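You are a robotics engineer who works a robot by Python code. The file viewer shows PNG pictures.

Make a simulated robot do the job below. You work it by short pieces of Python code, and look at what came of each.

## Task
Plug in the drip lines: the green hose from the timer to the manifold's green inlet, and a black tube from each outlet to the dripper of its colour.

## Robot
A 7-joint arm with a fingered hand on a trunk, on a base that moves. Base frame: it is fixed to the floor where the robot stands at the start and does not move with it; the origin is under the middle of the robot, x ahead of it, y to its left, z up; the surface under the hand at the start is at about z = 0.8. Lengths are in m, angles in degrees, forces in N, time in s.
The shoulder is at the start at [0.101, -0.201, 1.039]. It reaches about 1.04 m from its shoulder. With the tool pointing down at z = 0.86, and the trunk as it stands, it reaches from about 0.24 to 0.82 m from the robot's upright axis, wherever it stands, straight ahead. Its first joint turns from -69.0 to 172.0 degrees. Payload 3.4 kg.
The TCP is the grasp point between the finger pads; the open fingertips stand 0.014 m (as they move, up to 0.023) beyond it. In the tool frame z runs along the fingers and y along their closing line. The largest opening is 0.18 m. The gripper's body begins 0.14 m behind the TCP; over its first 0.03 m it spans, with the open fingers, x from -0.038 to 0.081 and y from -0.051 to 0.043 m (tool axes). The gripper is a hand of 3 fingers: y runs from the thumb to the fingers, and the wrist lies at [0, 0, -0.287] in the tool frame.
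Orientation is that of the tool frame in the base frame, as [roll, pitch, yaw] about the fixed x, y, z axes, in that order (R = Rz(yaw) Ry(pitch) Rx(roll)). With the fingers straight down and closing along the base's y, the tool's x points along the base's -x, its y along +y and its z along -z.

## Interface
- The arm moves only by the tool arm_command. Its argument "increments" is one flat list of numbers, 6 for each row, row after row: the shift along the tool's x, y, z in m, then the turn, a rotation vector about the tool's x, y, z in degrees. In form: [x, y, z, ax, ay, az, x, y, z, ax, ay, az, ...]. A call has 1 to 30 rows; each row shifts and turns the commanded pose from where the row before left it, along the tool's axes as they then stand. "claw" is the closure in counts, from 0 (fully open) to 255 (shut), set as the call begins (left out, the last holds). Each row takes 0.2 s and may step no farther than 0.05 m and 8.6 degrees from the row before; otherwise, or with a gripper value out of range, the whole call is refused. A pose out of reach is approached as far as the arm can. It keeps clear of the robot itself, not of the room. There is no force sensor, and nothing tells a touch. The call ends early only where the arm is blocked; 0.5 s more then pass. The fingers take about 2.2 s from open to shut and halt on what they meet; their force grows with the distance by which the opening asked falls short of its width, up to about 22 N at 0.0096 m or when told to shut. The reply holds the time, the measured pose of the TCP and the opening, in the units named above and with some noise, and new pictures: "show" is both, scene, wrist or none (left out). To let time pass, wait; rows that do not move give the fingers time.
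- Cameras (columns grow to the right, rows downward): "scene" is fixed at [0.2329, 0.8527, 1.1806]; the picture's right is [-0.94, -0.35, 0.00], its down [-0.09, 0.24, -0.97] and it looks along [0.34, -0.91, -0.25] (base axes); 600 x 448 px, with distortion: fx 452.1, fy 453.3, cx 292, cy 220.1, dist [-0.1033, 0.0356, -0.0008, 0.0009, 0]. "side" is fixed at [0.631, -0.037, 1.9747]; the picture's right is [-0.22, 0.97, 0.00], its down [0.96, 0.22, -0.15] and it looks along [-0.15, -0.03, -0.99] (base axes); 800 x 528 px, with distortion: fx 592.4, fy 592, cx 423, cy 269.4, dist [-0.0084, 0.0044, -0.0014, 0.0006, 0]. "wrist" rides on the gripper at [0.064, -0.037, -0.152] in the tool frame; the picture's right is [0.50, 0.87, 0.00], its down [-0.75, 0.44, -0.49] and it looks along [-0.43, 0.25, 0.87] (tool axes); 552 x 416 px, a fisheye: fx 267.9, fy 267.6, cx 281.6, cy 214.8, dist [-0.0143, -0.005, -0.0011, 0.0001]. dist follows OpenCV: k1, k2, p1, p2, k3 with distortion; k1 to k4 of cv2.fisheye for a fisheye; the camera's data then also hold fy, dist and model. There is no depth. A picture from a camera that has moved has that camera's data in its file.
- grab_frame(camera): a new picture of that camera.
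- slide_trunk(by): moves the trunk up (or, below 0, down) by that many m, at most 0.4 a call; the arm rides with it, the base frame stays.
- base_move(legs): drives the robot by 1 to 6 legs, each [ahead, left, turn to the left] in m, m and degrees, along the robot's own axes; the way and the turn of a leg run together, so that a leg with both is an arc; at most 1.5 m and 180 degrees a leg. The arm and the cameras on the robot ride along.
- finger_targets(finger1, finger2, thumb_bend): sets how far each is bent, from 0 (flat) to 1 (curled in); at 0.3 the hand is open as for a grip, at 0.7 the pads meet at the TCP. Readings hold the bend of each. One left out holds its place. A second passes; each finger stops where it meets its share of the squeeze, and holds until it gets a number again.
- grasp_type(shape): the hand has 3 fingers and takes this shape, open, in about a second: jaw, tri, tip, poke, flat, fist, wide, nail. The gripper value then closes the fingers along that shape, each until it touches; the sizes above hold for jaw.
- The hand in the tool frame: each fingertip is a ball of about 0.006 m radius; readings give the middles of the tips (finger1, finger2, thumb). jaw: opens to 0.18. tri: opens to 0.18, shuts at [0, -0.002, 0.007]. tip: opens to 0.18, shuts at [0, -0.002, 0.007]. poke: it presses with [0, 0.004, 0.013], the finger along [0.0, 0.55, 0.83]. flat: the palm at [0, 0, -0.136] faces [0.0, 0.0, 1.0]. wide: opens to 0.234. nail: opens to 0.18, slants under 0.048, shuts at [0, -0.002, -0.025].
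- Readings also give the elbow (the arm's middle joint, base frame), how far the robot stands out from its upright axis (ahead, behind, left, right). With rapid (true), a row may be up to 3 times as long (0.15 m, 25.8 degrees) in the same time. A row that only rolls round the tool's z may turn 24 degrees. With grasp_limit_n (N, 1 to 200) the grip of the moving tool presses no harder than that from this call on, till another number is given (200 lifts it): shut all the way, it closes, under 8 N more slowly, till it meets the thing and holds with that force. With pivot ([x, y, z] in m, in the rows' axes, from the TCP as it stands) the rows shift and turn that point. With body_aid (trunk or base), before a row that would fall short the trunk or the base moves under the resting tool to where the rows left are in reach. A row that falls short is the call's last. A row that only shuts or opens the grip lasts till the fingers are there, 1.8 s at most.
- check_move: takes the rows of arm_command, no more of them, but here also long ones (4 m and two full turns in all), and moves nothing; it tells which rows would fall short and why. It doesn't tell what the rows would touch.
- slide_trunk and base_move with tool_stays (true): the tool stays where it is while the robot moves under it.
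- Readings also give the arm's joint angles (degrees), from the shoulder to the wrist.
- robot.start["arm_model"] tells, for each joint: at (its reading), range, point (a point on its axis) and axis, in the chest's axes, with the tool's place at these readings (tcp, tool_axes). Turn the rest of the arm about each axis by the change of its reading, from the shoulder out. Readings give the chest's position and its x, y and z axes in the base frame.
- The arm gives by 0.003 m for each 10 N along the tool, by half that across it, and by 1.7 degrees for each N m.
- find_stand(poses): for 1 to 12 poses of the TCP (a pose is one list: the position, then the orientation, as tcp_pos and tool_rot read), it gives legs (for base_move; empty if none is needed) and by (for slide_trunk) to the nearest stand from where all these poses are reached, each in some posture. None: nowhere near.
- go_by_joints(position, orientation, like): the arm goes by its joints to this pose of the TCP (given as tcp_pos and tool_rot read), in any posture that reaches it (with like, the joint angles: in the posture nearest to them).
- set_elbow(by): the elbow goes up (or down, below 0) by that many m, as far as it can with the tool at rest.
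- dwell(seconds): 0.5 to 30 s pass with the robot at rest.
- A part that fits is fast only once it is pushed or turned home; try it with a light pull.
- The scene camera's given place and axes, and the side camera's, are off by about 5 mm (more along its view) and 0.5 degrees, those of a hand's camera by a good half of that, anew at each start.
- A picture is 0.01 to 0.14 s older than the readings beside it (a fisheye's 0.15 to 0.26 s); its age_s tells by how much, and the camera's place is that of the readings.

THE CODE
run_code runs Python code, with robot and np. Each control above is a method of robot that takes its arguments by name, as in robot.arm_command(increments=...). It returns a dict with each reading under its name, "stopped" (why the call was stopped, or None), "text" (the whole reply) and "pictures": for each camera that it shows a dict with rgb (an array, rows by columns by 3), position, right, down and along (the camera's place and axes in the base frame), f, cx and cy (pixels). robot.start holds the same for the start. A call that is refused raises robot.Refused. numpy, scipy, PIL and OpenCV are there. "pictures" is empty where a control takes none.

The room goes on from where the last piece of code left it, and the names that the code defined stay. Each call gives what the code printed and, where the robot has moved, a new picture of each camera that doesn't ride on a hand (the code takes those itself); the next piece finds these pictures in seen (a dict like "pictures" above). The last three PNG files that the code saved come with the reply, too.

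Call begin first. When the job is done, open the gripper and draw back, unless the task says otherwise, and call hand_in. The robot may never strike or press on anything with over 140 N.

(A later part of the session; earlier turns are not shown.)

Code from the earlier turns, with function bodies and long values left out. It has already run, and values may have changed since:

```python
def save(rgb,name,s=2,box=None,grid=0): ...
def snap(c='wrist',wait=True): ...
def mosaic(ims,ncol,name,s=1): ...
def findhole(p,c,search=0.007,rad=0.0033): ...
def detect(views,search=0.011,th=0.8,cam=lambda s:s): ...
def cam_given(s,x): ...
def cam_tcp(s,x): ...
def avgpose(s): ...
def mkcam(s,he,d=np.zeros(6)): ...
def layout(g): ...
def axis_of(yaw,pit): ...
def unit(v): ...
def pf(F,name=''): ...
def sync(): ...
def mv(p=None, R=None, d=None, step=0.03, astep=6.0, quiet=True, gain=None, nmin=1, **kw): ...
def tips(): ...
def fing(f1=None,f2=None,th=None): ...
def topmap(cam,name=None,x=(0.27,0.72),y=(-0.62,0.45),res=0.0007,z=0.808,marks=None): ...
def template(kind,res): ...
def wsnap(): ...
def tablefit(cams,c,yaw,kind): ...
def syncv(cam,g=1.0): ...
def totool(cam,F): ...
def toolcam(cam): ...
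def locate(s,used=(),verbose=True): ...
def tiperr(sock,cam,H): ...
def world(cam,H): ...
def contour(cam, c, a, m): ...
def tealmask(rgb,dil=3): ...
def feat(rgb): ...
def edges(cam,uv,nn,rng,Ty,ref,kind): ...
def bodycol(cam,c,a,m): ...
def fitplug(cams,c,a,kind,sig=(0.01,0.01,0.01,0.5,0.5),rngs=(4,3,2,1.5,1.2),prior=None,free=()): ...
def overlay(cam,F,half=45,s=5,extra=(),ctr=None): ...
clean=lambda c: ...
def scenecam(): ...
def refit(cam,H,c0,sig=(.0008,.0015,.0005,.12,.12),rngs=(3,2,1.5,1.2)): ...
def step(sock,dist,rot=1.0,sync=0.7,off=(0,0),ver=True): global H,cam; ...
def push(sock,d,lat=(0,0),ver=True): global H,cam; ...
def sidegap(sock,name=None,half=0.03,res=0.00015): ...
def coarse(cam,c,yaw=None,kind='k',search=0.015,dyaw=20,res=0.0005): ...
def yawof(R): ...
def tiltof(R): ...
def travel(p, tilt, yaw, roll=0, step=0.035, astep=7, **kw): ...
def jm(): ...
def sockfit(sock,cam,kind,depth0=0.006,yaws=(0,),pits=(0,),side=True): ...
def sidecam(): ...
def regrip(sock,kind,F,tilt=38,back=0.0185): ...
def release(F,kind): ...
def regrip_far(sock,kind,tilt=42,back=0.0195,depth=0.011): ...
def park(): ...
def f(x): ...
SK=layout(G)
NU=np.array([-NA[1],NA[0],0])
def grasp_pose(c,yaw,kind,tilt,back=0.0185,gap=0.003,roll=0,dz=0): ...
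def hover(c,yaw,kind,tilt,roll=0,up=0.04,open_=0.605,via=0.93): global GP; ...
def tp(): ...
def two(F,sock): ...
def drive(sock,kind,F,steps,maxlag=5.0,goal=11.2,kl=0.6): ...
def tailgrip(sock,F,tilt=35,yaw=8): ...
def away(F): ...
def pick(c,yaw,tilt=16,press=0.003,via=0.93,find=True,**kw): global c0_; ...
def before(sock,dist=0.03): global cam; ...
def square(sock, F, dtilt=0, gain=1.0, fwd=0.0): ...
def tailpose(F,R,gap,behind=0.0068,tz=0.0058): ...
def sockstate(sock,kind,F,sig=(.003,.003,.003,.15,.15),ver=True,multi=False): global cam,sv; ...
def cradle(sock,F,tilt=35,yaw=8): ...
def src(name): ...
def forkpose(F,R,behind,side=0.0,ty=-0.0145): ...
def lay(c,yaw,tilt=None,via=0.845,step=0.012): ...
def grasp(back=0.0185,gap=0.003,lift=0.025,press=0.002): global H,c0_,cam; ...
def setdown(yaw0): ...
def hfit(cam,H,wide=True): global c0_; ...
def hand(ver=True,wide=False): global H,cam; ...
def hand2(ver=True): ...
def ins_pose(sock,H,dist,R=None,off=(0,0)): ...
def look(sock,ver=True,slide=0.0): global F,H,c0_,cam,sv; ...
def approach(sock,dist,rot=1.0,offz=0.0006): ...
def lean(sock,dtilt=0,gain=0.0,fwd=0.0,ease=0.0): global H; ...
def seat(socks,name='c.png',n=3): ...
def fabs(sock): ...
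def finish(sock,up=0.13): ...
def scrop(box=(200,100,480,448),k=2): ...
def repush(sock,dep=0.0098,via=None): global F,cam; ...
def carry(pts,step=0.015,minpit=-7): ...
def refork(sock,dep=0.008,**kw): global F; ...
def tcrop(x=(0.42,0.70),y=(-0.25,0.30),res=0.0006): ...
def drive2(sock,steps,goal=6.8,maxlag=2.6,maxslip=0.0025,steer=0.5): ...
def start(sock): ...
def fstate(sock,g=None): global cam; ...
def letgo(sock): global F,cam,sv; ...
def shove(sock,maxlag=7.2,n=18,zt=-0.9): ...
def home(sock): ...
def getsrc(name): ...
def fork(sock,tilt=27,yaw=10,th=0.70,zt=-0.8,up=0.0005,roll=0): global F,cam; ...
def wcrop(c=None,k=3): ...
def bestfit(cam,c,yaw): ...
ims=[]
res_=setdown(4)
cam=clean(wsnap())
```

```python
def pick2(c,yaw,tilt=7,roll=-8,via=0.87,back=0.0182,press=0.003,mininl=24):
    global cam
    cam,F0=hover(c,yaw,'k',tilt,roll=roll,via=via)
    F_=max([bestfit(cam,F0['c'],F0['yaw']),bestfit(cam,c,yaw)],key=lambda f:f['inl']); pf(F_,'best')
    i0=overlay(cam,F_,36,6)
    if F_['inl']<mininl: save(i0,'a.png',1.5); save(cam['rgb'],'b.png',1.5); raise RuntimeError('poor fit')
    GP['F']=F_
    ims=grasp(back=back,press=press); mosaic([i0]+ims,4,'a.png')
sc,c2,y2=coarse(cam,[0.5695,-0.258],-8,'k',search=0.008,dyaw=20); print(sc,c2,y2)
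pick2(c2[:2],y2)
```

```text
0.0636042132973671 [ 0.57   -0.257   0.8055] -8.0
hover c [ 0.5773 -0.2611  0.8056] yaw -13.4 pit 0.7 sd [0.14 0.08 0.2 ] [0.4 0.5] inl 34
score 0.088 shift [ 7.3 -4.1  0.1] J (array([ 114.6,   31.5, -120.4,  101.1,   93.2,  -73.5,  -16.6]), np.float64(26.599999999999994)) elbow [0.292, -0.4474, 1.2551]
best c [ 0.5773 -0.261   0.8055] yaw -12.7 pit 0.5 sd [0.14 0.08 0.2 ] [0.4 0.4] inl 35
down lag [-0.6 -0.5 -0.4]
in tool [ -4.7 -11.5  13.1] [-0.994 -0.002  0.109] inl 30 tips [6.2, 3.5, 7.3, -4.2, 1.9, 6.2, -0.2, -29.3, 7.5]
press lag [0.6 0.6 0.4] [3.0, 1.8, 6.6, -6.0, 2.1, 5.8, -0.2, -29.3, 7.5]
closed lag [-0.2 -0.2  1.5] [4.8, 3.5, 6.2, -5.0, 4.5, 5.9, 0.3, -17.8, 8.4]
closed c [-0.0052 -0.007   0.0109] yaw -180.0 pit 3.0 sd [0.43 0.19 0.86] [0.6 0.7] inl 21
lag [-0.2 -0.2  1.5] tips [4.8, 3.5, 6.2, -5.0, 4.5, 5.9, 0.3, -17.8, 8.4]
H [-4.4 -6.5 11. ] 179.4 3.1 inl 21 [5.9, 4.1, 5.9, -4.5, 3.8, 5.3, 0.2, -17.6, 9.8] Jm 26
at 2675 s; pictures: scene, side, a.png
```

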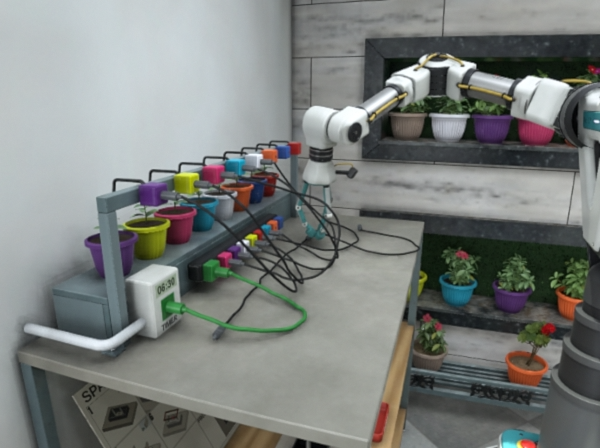

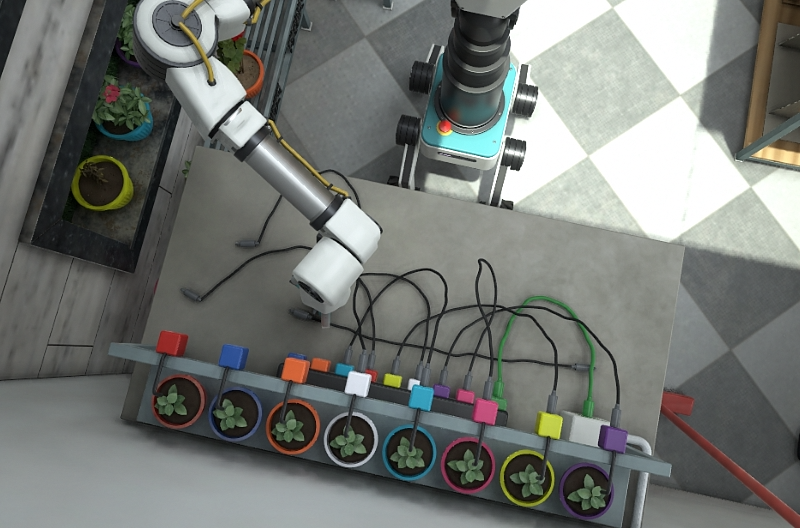

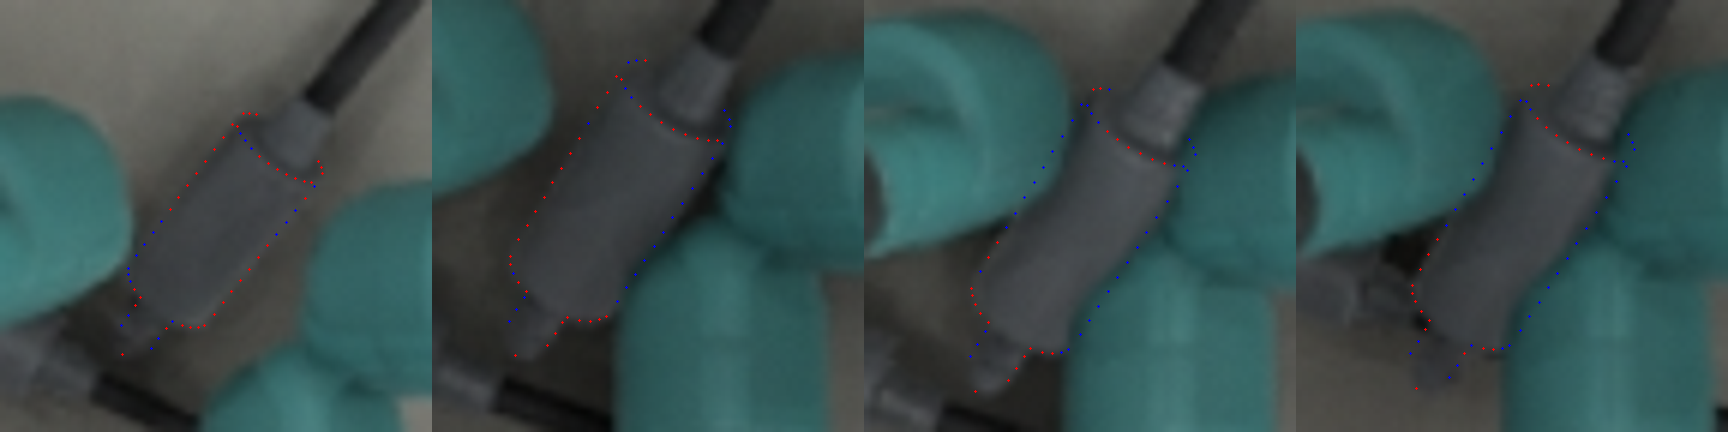

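```python
carry([([0.595,-0.235,0.862],7,-4),([0.612,-0.218,0.858],7,1)],step=0.008)
MINT=7
before('m_orange'); start('m_orange')
```

```text
H [-4.4 -6.3 10.8] 177.6 1.9 inl 22 [5.9, 4.1, 5.9, -4.5, 3.8, 5.3, 0.3, -18.5, 9.7] Jm 30
H [-4.5 -6.3 10.9] 176.8 1.8 inl 21 [5.9, 4.1, 5.9, -2.8, 3.4, 5.8, 0.3, -18.5, 9.7] Jm 32
H [-4.3 -6.2 11.2] 175.0 2.3 inl 23 [5.9, 4.1, 5.9, -2.8, 3.4, 5.8, 0.3, -18.5, 9.7] Jm 32
H [-4.2 -6.2 11.3] 174.3 2.1 inl 22 [5.9, 4.1, 5.9, -2.8, 3.4, 5.8, 0.3, -18.5, 9.7] Jm 30
before (array([-30.5047,   1.0707,   0.5641]), array([0.496 , 5.1564])) 2
H [-4.5 -6.2 11.3] 174.4 0.8 inl 18 tip [-10.5   0.2   0.7] ang [0.5 5.9] lag [ 1.3  0.1 -0.3] n 0 tilt 7
H [-4.5 -6.3 11.3] 174.1 0.5 inl 17 tip [-6.  -0.5  0.1] ang [0.2 6.5] lag [-1.  -0.4 -0.8] n 0 tilt 7
H [-4.4 -7.  11.1] 172.4 1.7 inl 19 tip [-3.   0.4  0.3] ang [1.9 5.4] lag [0.1 0.4 0.1] n 0 tilt 7
corr [ 1.1 -0.3  0.3]
H [-4.4 -6.5 11. ] 174.4 0.7 inl 18 tip [ 0.6 -0.   1.1] ang [-0.2  6.4] lag [-0.4  0.4 -0.1] n 0 tilt 7
H [-3.7 -5.7 11.2] 174.4 3.6 inl 17 tip [2.6 0.  0.5] ang [-0.2  3.5] lag [ 0.2 -0.4  0.9] n 0 tilt 7
H [-3.2 -5.6 11.2] 173.8 4.3 inl 17 tip [3.4 0.2 0.4] ang [0.4 2.7] lag [-0.6 -0.6  0.8] n 0 tilt 7
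H [-3.  -4.6 11.3] 169.4 -0.2 inl 15 tip [4.8 2.5 1.3] ang [4.8 7.1] lag [-0.8 -1.2 -0.3] n 0 tilt 7
H [-2.9 -4.3 11.4] 172.7 1.6 inl 18 tip [5.6 2.6 1.6] ang [1.5 5.3] lag [-0.9 -0.6 -0.2] n 0 tilt 7
H [-2.6 -5.8 11.8] 173.5 5.6 inl 16 tip [7.5 1.  0.4] ang [0.6 1.4] lag [-0.2 -0.3  0. ] n 0 tilt 7
at 2702 s; pictures: scene, side, a.png
```

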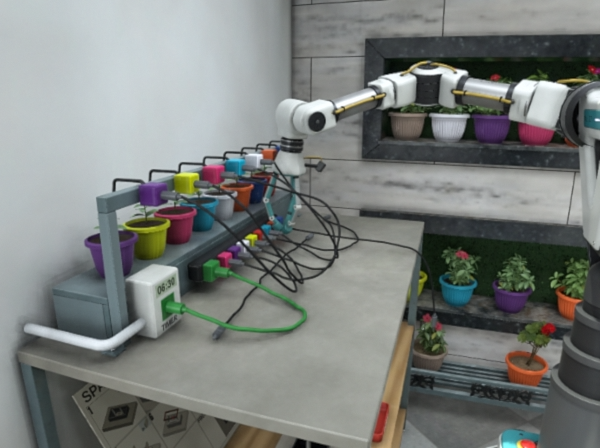

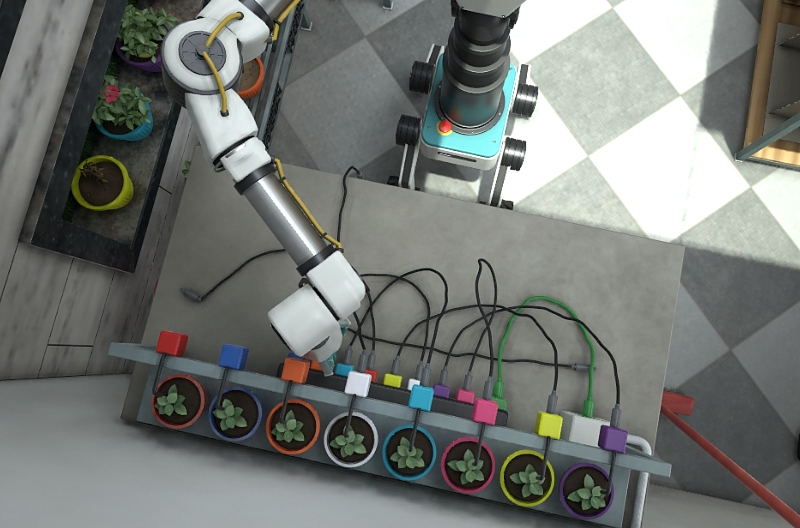

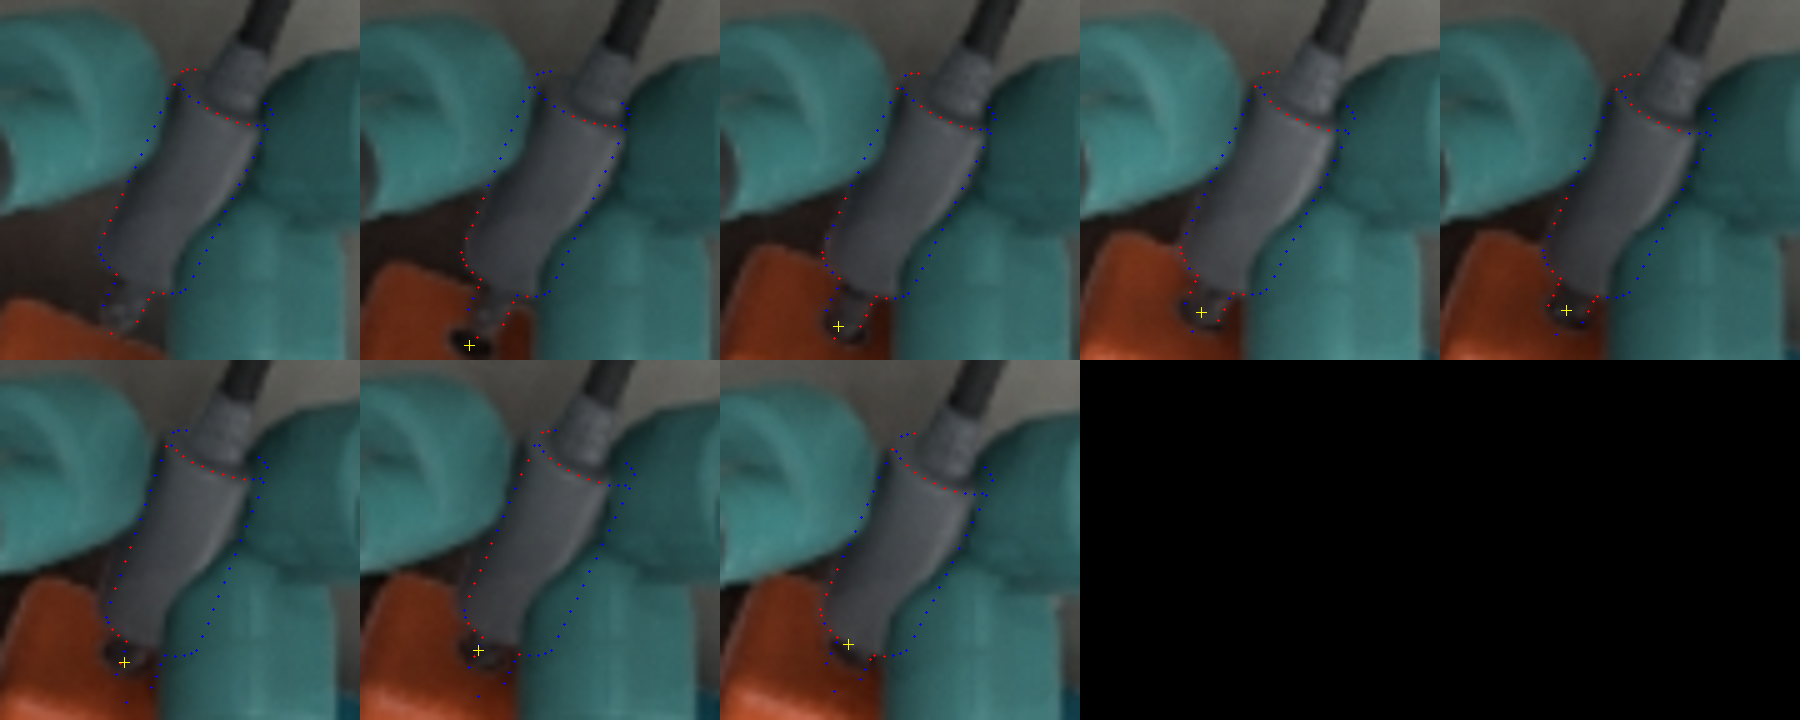

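```python
sock='m_orange'
ims=[look(sock) for i in range(2)]
ims+=drive2(sock,[0.001,0.001,0.001],goal=7.6,maxlag=2.2,maxslip=0.0012)
mosaic(ims,5,'a.png'); print(tp())
```

```text
H [-2.8 -4.7 11.5] 170.2 2.6 inl 13 tip [7.7 3.6 2. ] ang [3.9 4.3] lag [-0.2 -0.3  0. ] n 0 tilt 7
H [-2.2 -5.8 11.4] 173.7 5.8 inl 18 tip [7.1 0.9 0.6] ang [0.4 1.2] lag [-0.1 -0.3  0. ] n 0 tilt 7
H [-2.4 -5.7 11.6] 173.5 4.2 inl 14 tip [7.2 0.7 1.2] ang [0.7 2.7] lag [-1.2 -0.7  0.2] n 0 tilt 7
H [-1.5 -4.9 11.6] 171.8 4.9 inl 15 tip [6.9 2.6 1.2] ang [2.4 1.9] lag [-1.7 -0.3  0.5] n 0 tilt 7
H [-0.8 -6.4 12. ] 172.2 5.7 inl 15 tip [7.1 1.2 1.1] ang [1.9 1.2] lag [-1.8 -0.4  1.2] n 0 tilt 7
[7.7, 3.8, 7.0, -0.8, 3.7, 5.1, 0.3, -18.5, 9.7]
at 2707 s; pictures: scene, side, a.png
```

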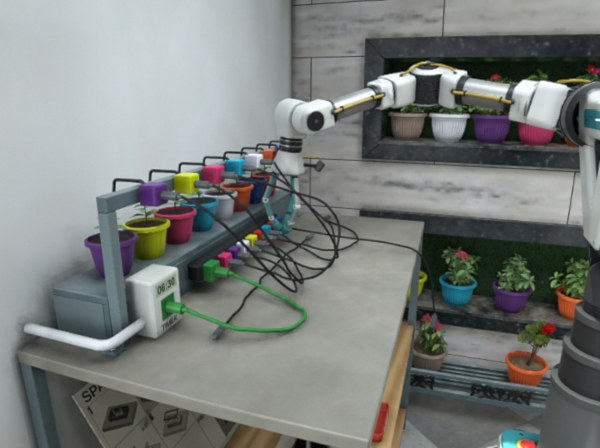

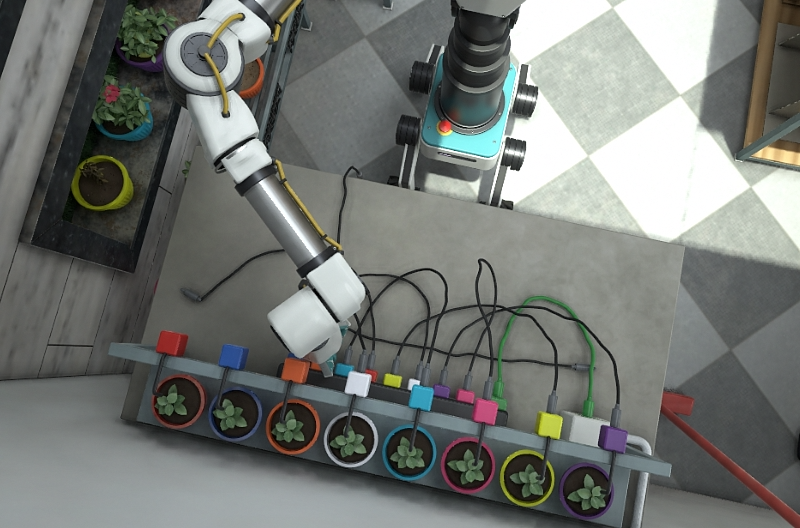

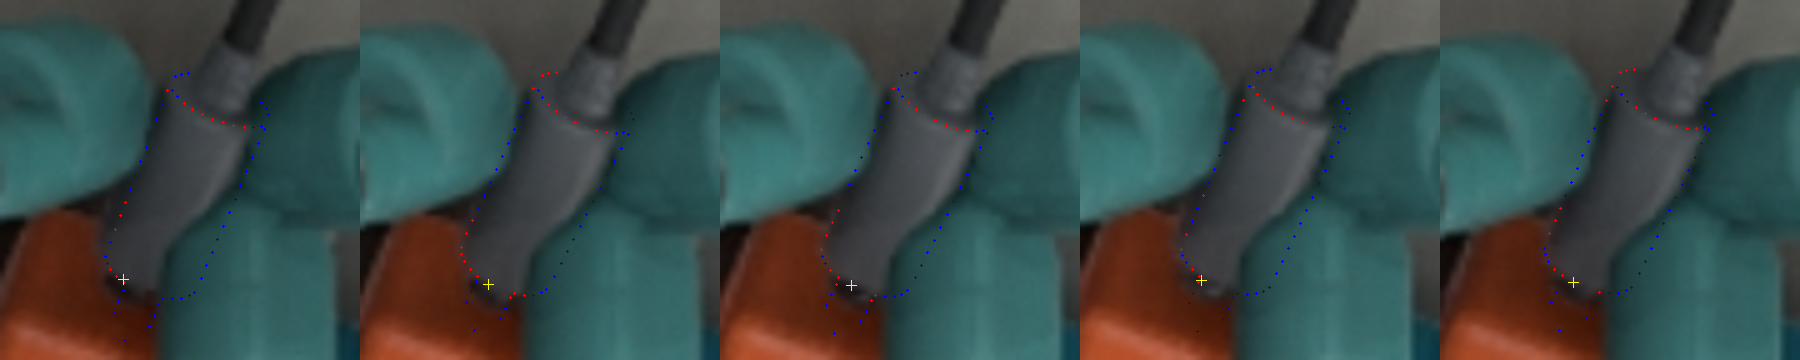

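```python
i0=letgo(sock); ims=fork(sock,roll=7); mosaic([i0]+ims,3,'c.png',0.8)
```

```text
tip [5.6 1.7 1.3] ang [2.3 3.1] inl 30 lag [0.  0.7 0.8] n 0 fing [[-36, 19, -6], [-21, 14, 2], [-20, -15, -4]]
fork middle [-43.4   2.1  -1.6] half 5.9 lag [ 0.1 -0.8 -1.1]
fork middle [-43.4   0.1  -1.7] half 5.7 lag [-0.7 -1.1 -1.9]
at 2724 s; pictures: scene, side, c.png
```

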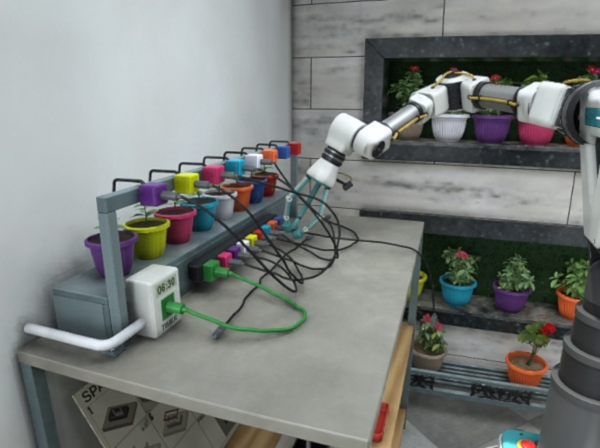

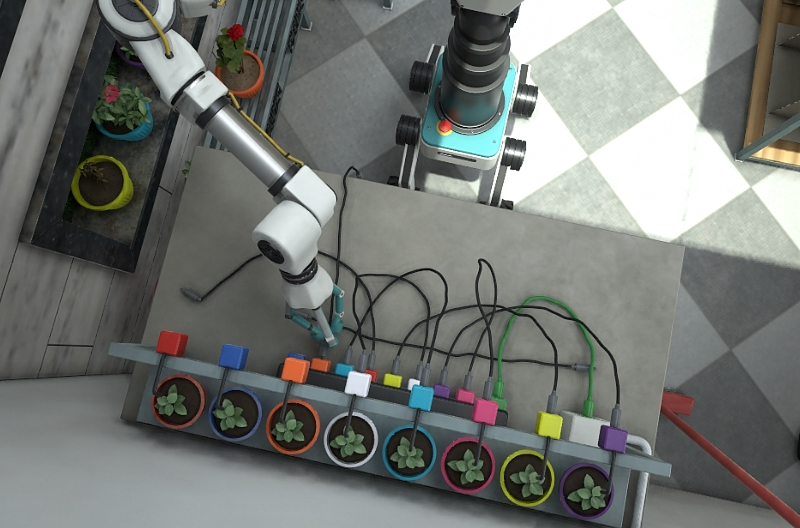

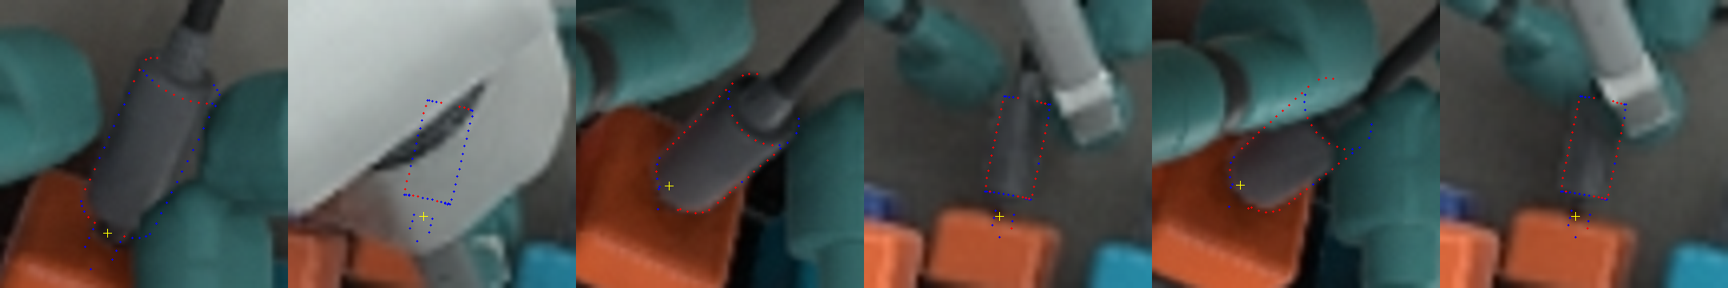

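```python
SK0={k:v.copy() for k,v in SK.items()}
SK[sock]=SK0[sock]+NU*0.0012
shove(sock)
SK[sock]=SK0[sock].copy()
```

```text
fork [-44.   -1.3  -0.6] half 5.6 front -44.1 thumb -44.0 lag [-1.7 -1.3 -1.7] n 0
fork [-42.4  -1.    0.2] half 5.6 front -42.5 thumb -42.4 lag [-2.1 -1.5 -0.7] n 0
fork [-42.2  -0.6   0.1] half 5.6 front -42.3 thumb -42.1 lag [-3.9 -1.1 -0.4] n 0
fork [-41.5   0.3  -0.6] half 5.7 front -42.2 thumb -40.8 lag [-4.6 -0.5 -0.6] n 0
fork [-38.5   0.2  -4.2] half 6.2 front -39.0 thumb -38.0 lag [-4.2 -1.  -1.8] n 0
fork [-36.9  -0.5  -2.7] half 5.9 front -38.1 thumb -35.7 lag [-3.9 -1.  -2.2] n 0
fork [-34.7   0.8  -3. ] half 5.6 front -35.8 thumb -33.6 lag [-3.7 -0.2 -2.3] n 0
fork [-33.1   0.5  -2.4] half 5.6 front -34.2 thumb -32.0 lag [-4.1 -0.2 -1.7] n 1
fork [-32.7   0.2  -4.1] half 6.0 front -33.5 thumb -31.8 lag [-5.6 -0.7 -3.1] n 0
at 2738 s; pictures: scene, side, b.png, a.png
```

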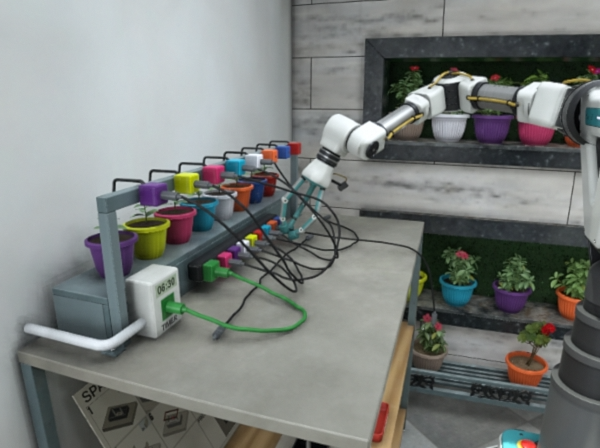

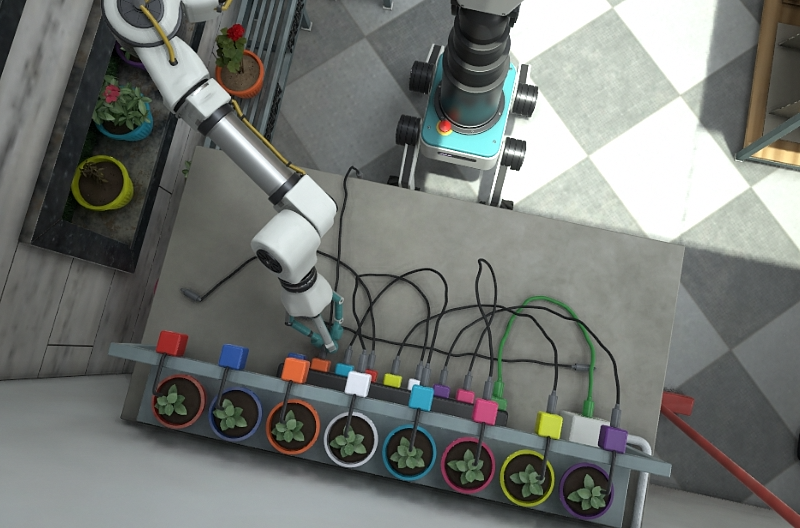

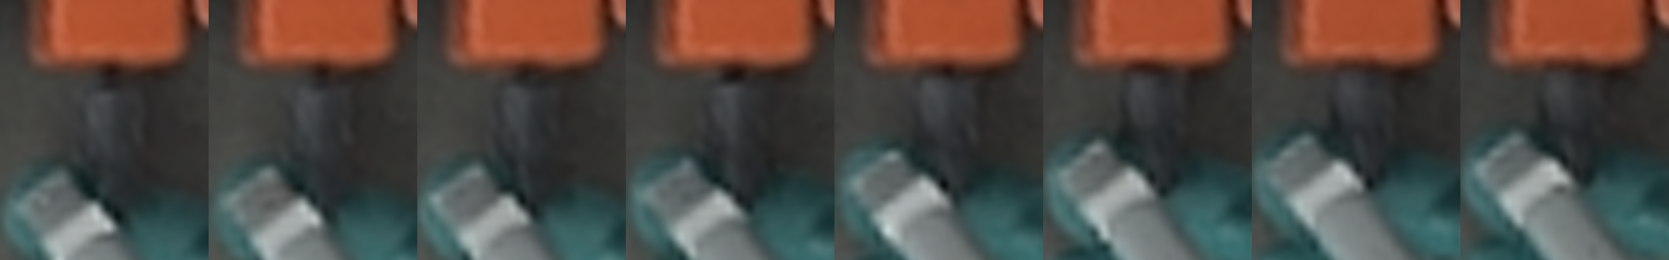

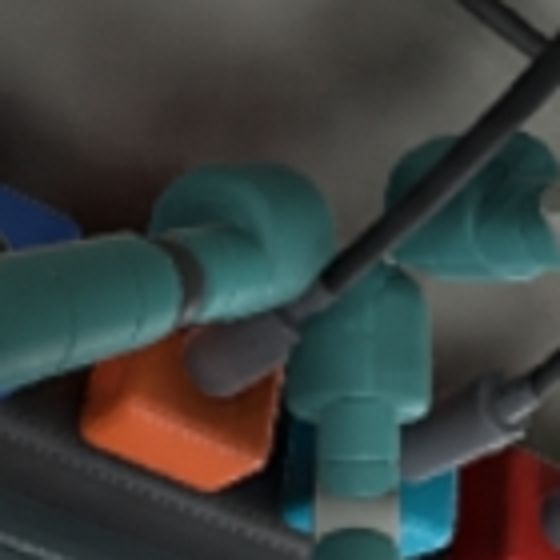

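```python
finish('m_orange')
travel([0.56,-0.30,0.95],15,0); travel([0.42,-0.45,1.02],7,0)
seat(['m_orange','m_cyan','m_red','d_white','m_white'],'c.png',3); topmap(sidecam(),'b.png')
```

```text
m_orange tail end 38.7 (contrast 37)
m_orange tail end 36.0 (contrast 52)
m_cyan tail end 35.4 (contrast 59)
m_red tail end 36.1 (contrast 52)
d_white tail end 35.4 (contrast 60)
m_white tail end 35.8 (contrast 58)
at 2752 s; pictures: scene, side, c.png, b.png
```

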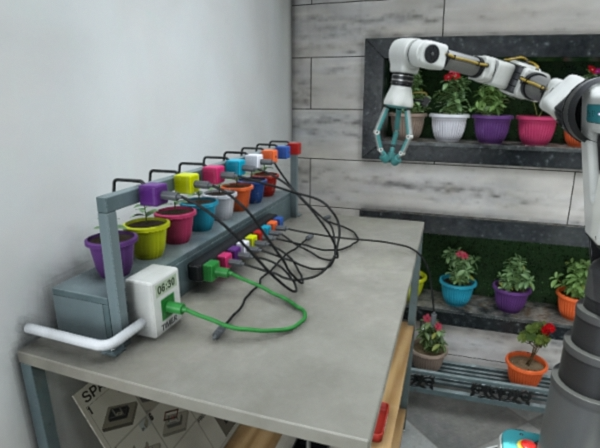

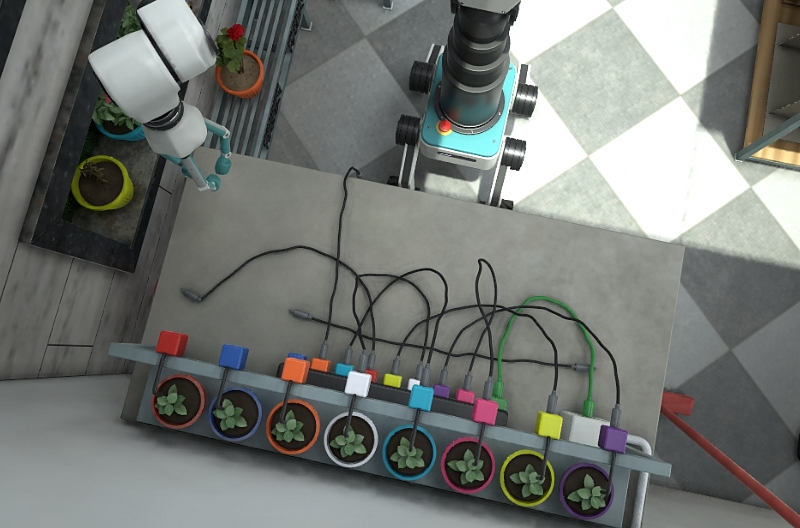

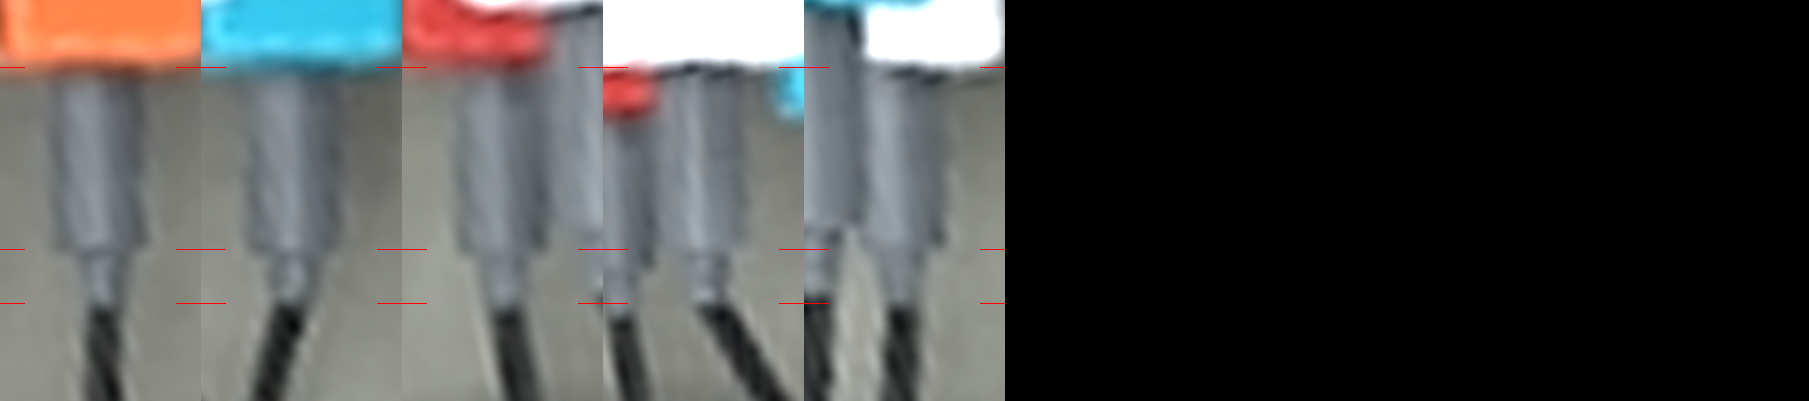

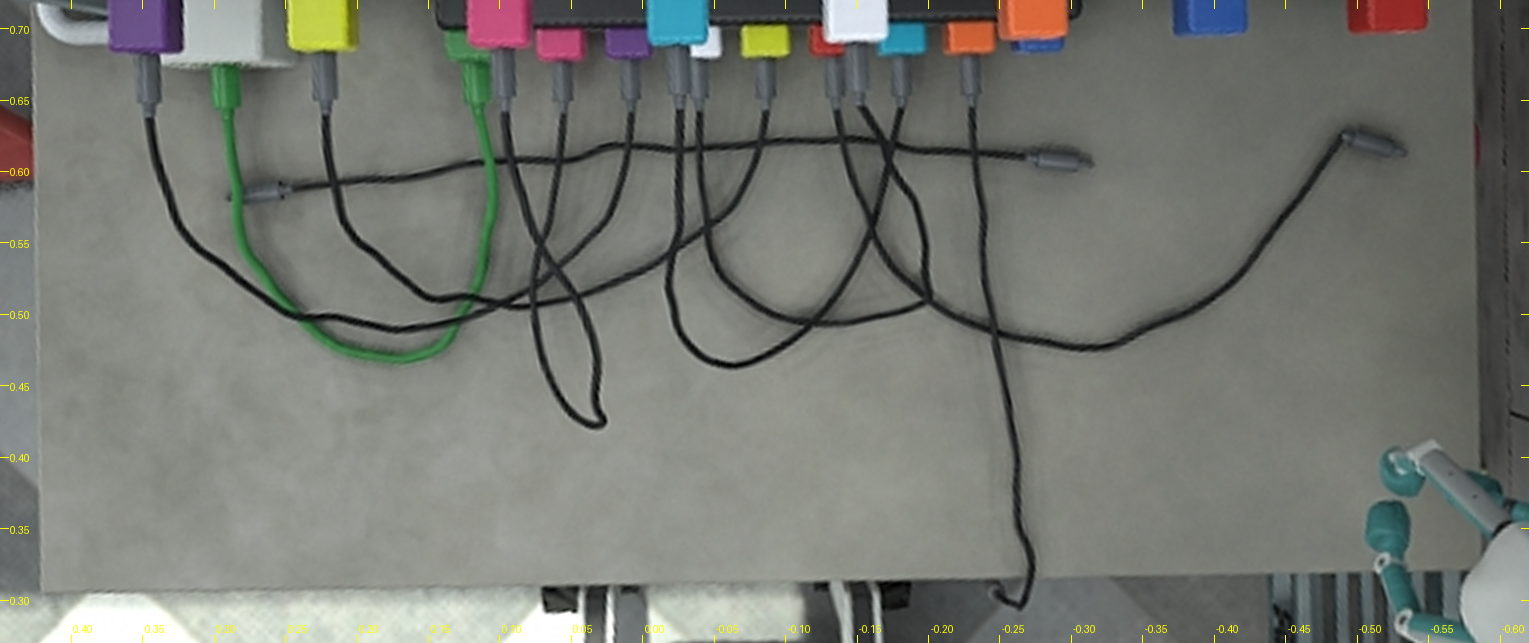

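```python
sc,c2,y2=coarse(sidecam(),[0.608,-0.292],-95,'k',search=0.01,dyaw=12); print(sc,c2,y2)
travel([0.55,-0.35,0.96],7,y2)
pick2(c2[:2],y2,roll=-2,via=0.90)
```

```text
0.07904127240180969 [ 0.606  -0.2905  0.8055] -97.0
hover c [ 0.6076 -0.291   0.8055] yaw -96.2 pit 0.2 sd [0.07 0.14 0.2 ] [0.3 0.5] inl 32
score 0.087 shift [ 1.6 -0.5 -0. ] J (array([ 111.8,   25.3, -121.8,   76.2,  107.8,  -77.1,   50.9]), np.float64(25.200000000000003)) elbow [0.3135, -0.4122, 1.2473]
best c [ 0.6077 -0.291   0.8055] yaw -95.0 pit 0.1 sd [0.07 0.14 0.2 ] [0.4 0.5] inl 36
down lag [ 0.4  0.4 -0.5]
in tool [ -4.8 -13.4  11.7] [-0.993  0.004  0.114] inl 26 tips [5.4, 2.7, 8.3, -3.5, 1.4, 5.5, 0.1, -28.8, 7.4]
press lag [ 0.4 -0.1  1.3] [4.3, 1.4, 5.4, -6.4, 2.1, 5.9, 0.1, -28.8, 7.4]
closed lag [-1.3  0.9  5.4] [3.6, 2.4, 6.3, -6.4, 2.1, 5.9, 0.4, -23.7, 10.0]
closed c [-0.0052 -0.0103  0.0106] yaw 182.0 pit 6.5 sd [0.43 0.16 0.88] [0.4 0.9] inl 19
lag [-1.3  0.9  5.4] tips [3.6, 2.4, 6.3, -6.4, 2.1, 5.9, 0.4, -23.7, 10.0]
H [-4.9 -8.  10.4] 180.0 7.2 inl 21 [1.9, 1.7, 6.4, -6.8, 2.9, 7.8, 0.1, -18.9, 14.8] Jm 24
at 2784 s; pictures: scene, side, a.png
```

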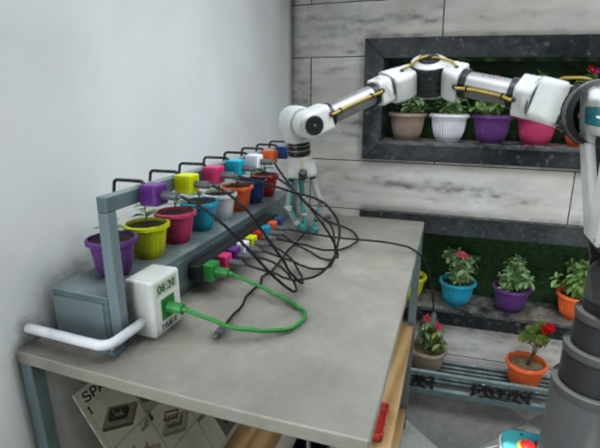

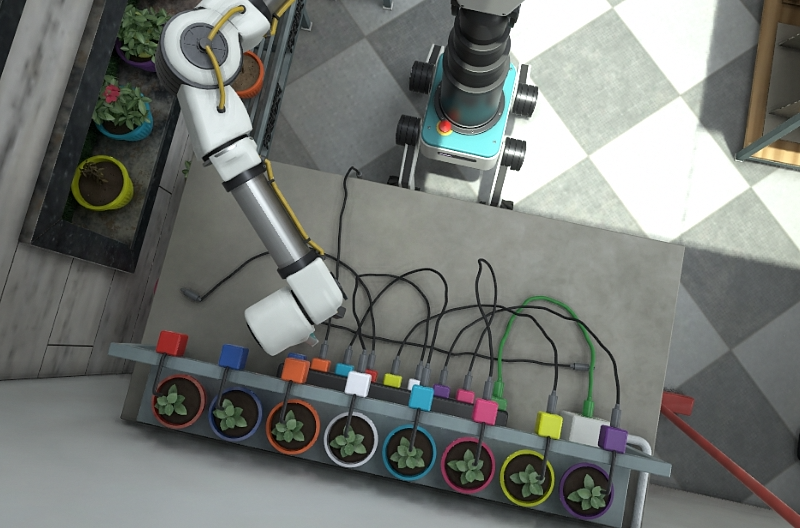

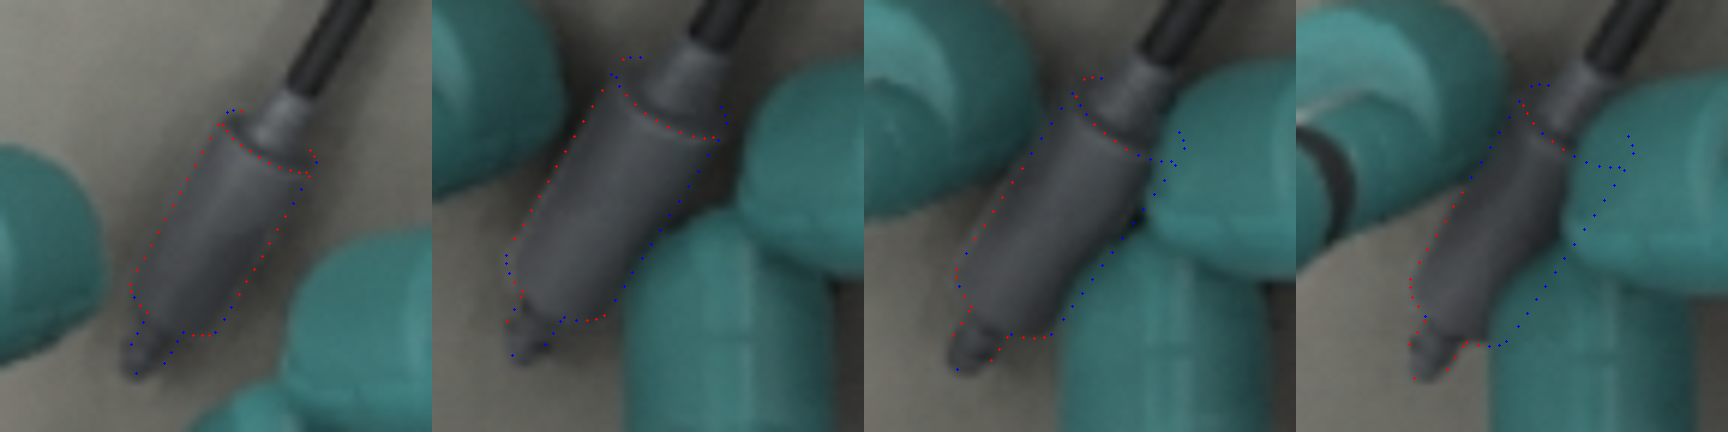

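```python
travel([0.59,-0.33,0.838],7,-97,step=0.008); hand()
travel([0.572,-0.36,0.836],7,-97,step=0.008); hand()
res_=setdown(-97); print(res_)
pick2(res_[0],res_[1])
```

```text
H [-4.9 -8.1 10.6] 179.9 7.6 inl 20 [1.3, -0.1, 4.4, -6.8, 2.9, 7.8, 0.1, -18.9, 14.8] Jm 23
H [-5.1 -7.7 10.5] 181.3 7.3 inl 19 [1.3, -0.1, 4.4, -8.4, 2.9, 7.2, 0.1, -18.9, 14.8] Jm 26
lies 0.10288573801517487 [ 0.5631 -0.3689  0.8055] -97.0
(array([ 0.5631, -0.3689]), -97.0)
hover c [ 0.5634 -0.3674  0.8055] yaw -96.2 pit 0.3 sd [0.07 0.14 0.2 ] [0.4 0.5] inl 31
score 0.090 shift [0.4 1.4 0. ] J (array([ 109.7,   35.5, -117.3,   79.5,  105.7,  -84.3,   45.4]), np.float64(29.700000000000003)) elbow [0.2843, -0.4685, 1.2352]
best c [ 0.5634 -0.3674  0.8055] yaw -96.2 pit 0.2 sd [0.07 0.14 0.2 ] [0.4 0.5] inl 34
down lag [0.2 0.7 0.1]
in tool [ -4.4 -12.2  13.5] [-0.993 -0.007  0.116] inl 26 tips [5.0, 2.0, 6.5, -4.7, 2.1, 5.5, -0.4, -29.3, 7.1]
press lag [ 0.8 -0.2  1.2] [4.5, 1.9, 6.0, -5.8, 1.6, 5.6, -0.4, -29.3, 7.1]
closed lag [ 1.3 -0.4  1.5] [4.9, 0.8, 5.9, -4.0, 0.4, 6.5, 0.4, -20.1, 11.0]
closed c [-0.0047 -0.009   0.0118] yaw -181.0 pit 6.3 sd [0.42 0.17 0.87] [0.5 0.9] inl 15
lag [ 1.3 -0.4  1.5] tips [4.9, 0.8, 5.9, -4.0, 0.4, 6.5, 0.4, -20.1, 11.0]
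H [-4.6 -9.6 11.3] 175.7 1.7 inl 23 [5.7, 0.0, 6.1, -3.3, 0.1, 5.9, 0.3, -20.7, 10.7] Jm 30
at 2815 s; pictures: scene, side, a.png
```

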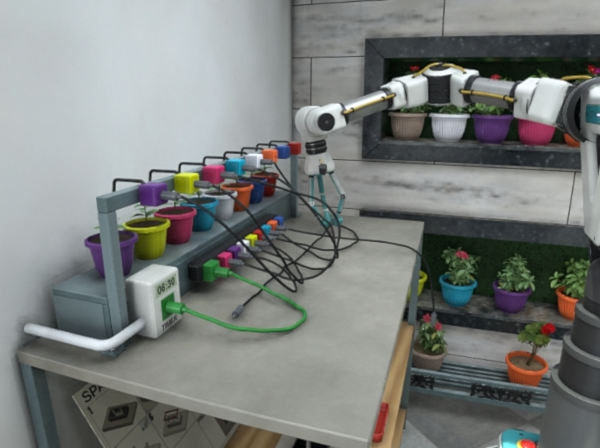

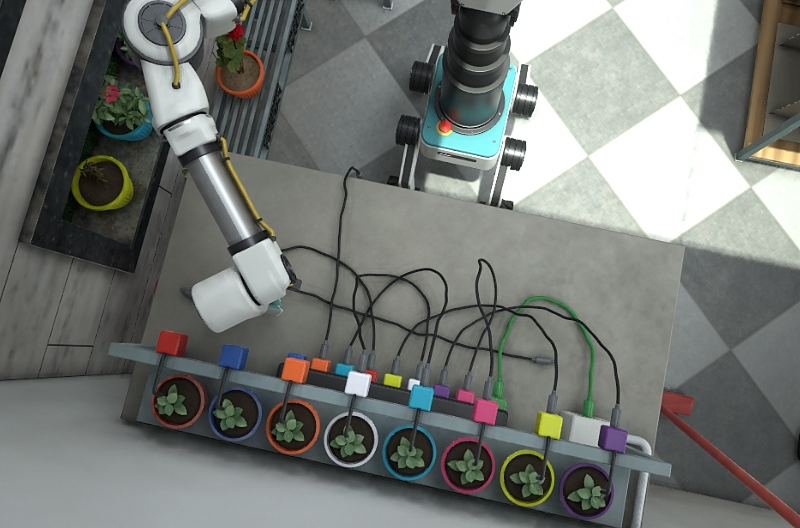

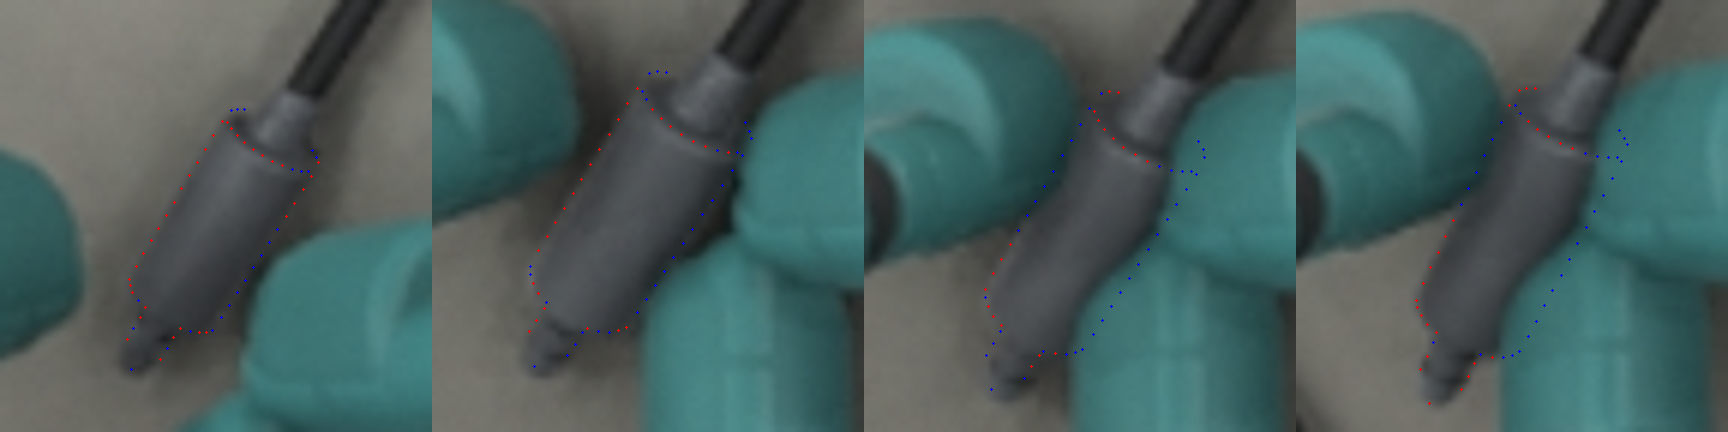

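```python
ims=[]
for p in ([0.60,-0.41,0.845],[0.61,-0.46,0.848],[0.615,-0.52,0.85],[0.615,-0.58,0.85],[0.615,-0.63,0.85],[0.61,-0.68,0.86]):
    travel(p,7,-90,step=0.01); hand(); ims.append(tcrop(x=(0.46,0.70),y=(-0.27,0.25),res=0.0008))
mosaic(ims,3,'b.png')
```

```text
H [-4.6 -9.6 11.4] 175.2 1.5 inl 20 [5.7, 0.0, 6.1, -3.3, 0.1, 5.9, 0.3, -20.7, 10.7] Jm 28
H [-4.8 -9.5 11.5] 175.5 0.6 inl 20 [5.7, 0.0, 6.1, -3.3, 0.1, 5.9, 0.3, -20.7, 10.7] Jm 27
H [-4.5 -9.6 11.5] 175.6 1.7 inl 22 [5.7, 0.0, 6.1, -3.3, 0.1, 5.9, 0.3, -20.7, 10.7] Jm 28
H [-4.6 -9.8 11.3] 175.5 1.0 inl 22 [5.7, 0.0, 6.1, -3.3, 0.1, 5.9, 0.3, -20.7, 10.7] Jm 31
H [-4.5 -9.8 11.2] 175.4 0.6 inl 22 [5.7, 0.0, 6.1, -3.3, 0.1, 5.9, 0.3, -20.7, 10.7] Jm 33
H [-4.5 -9.9 11.1] 175.4 0.7 inl 24 [5.7, 0.0, 6.1, -3.3, 0.1, 5.9, 0.3, -20.7, 10.7] Jm 34
at 2834 s; pictures: scene, side, b.png
```

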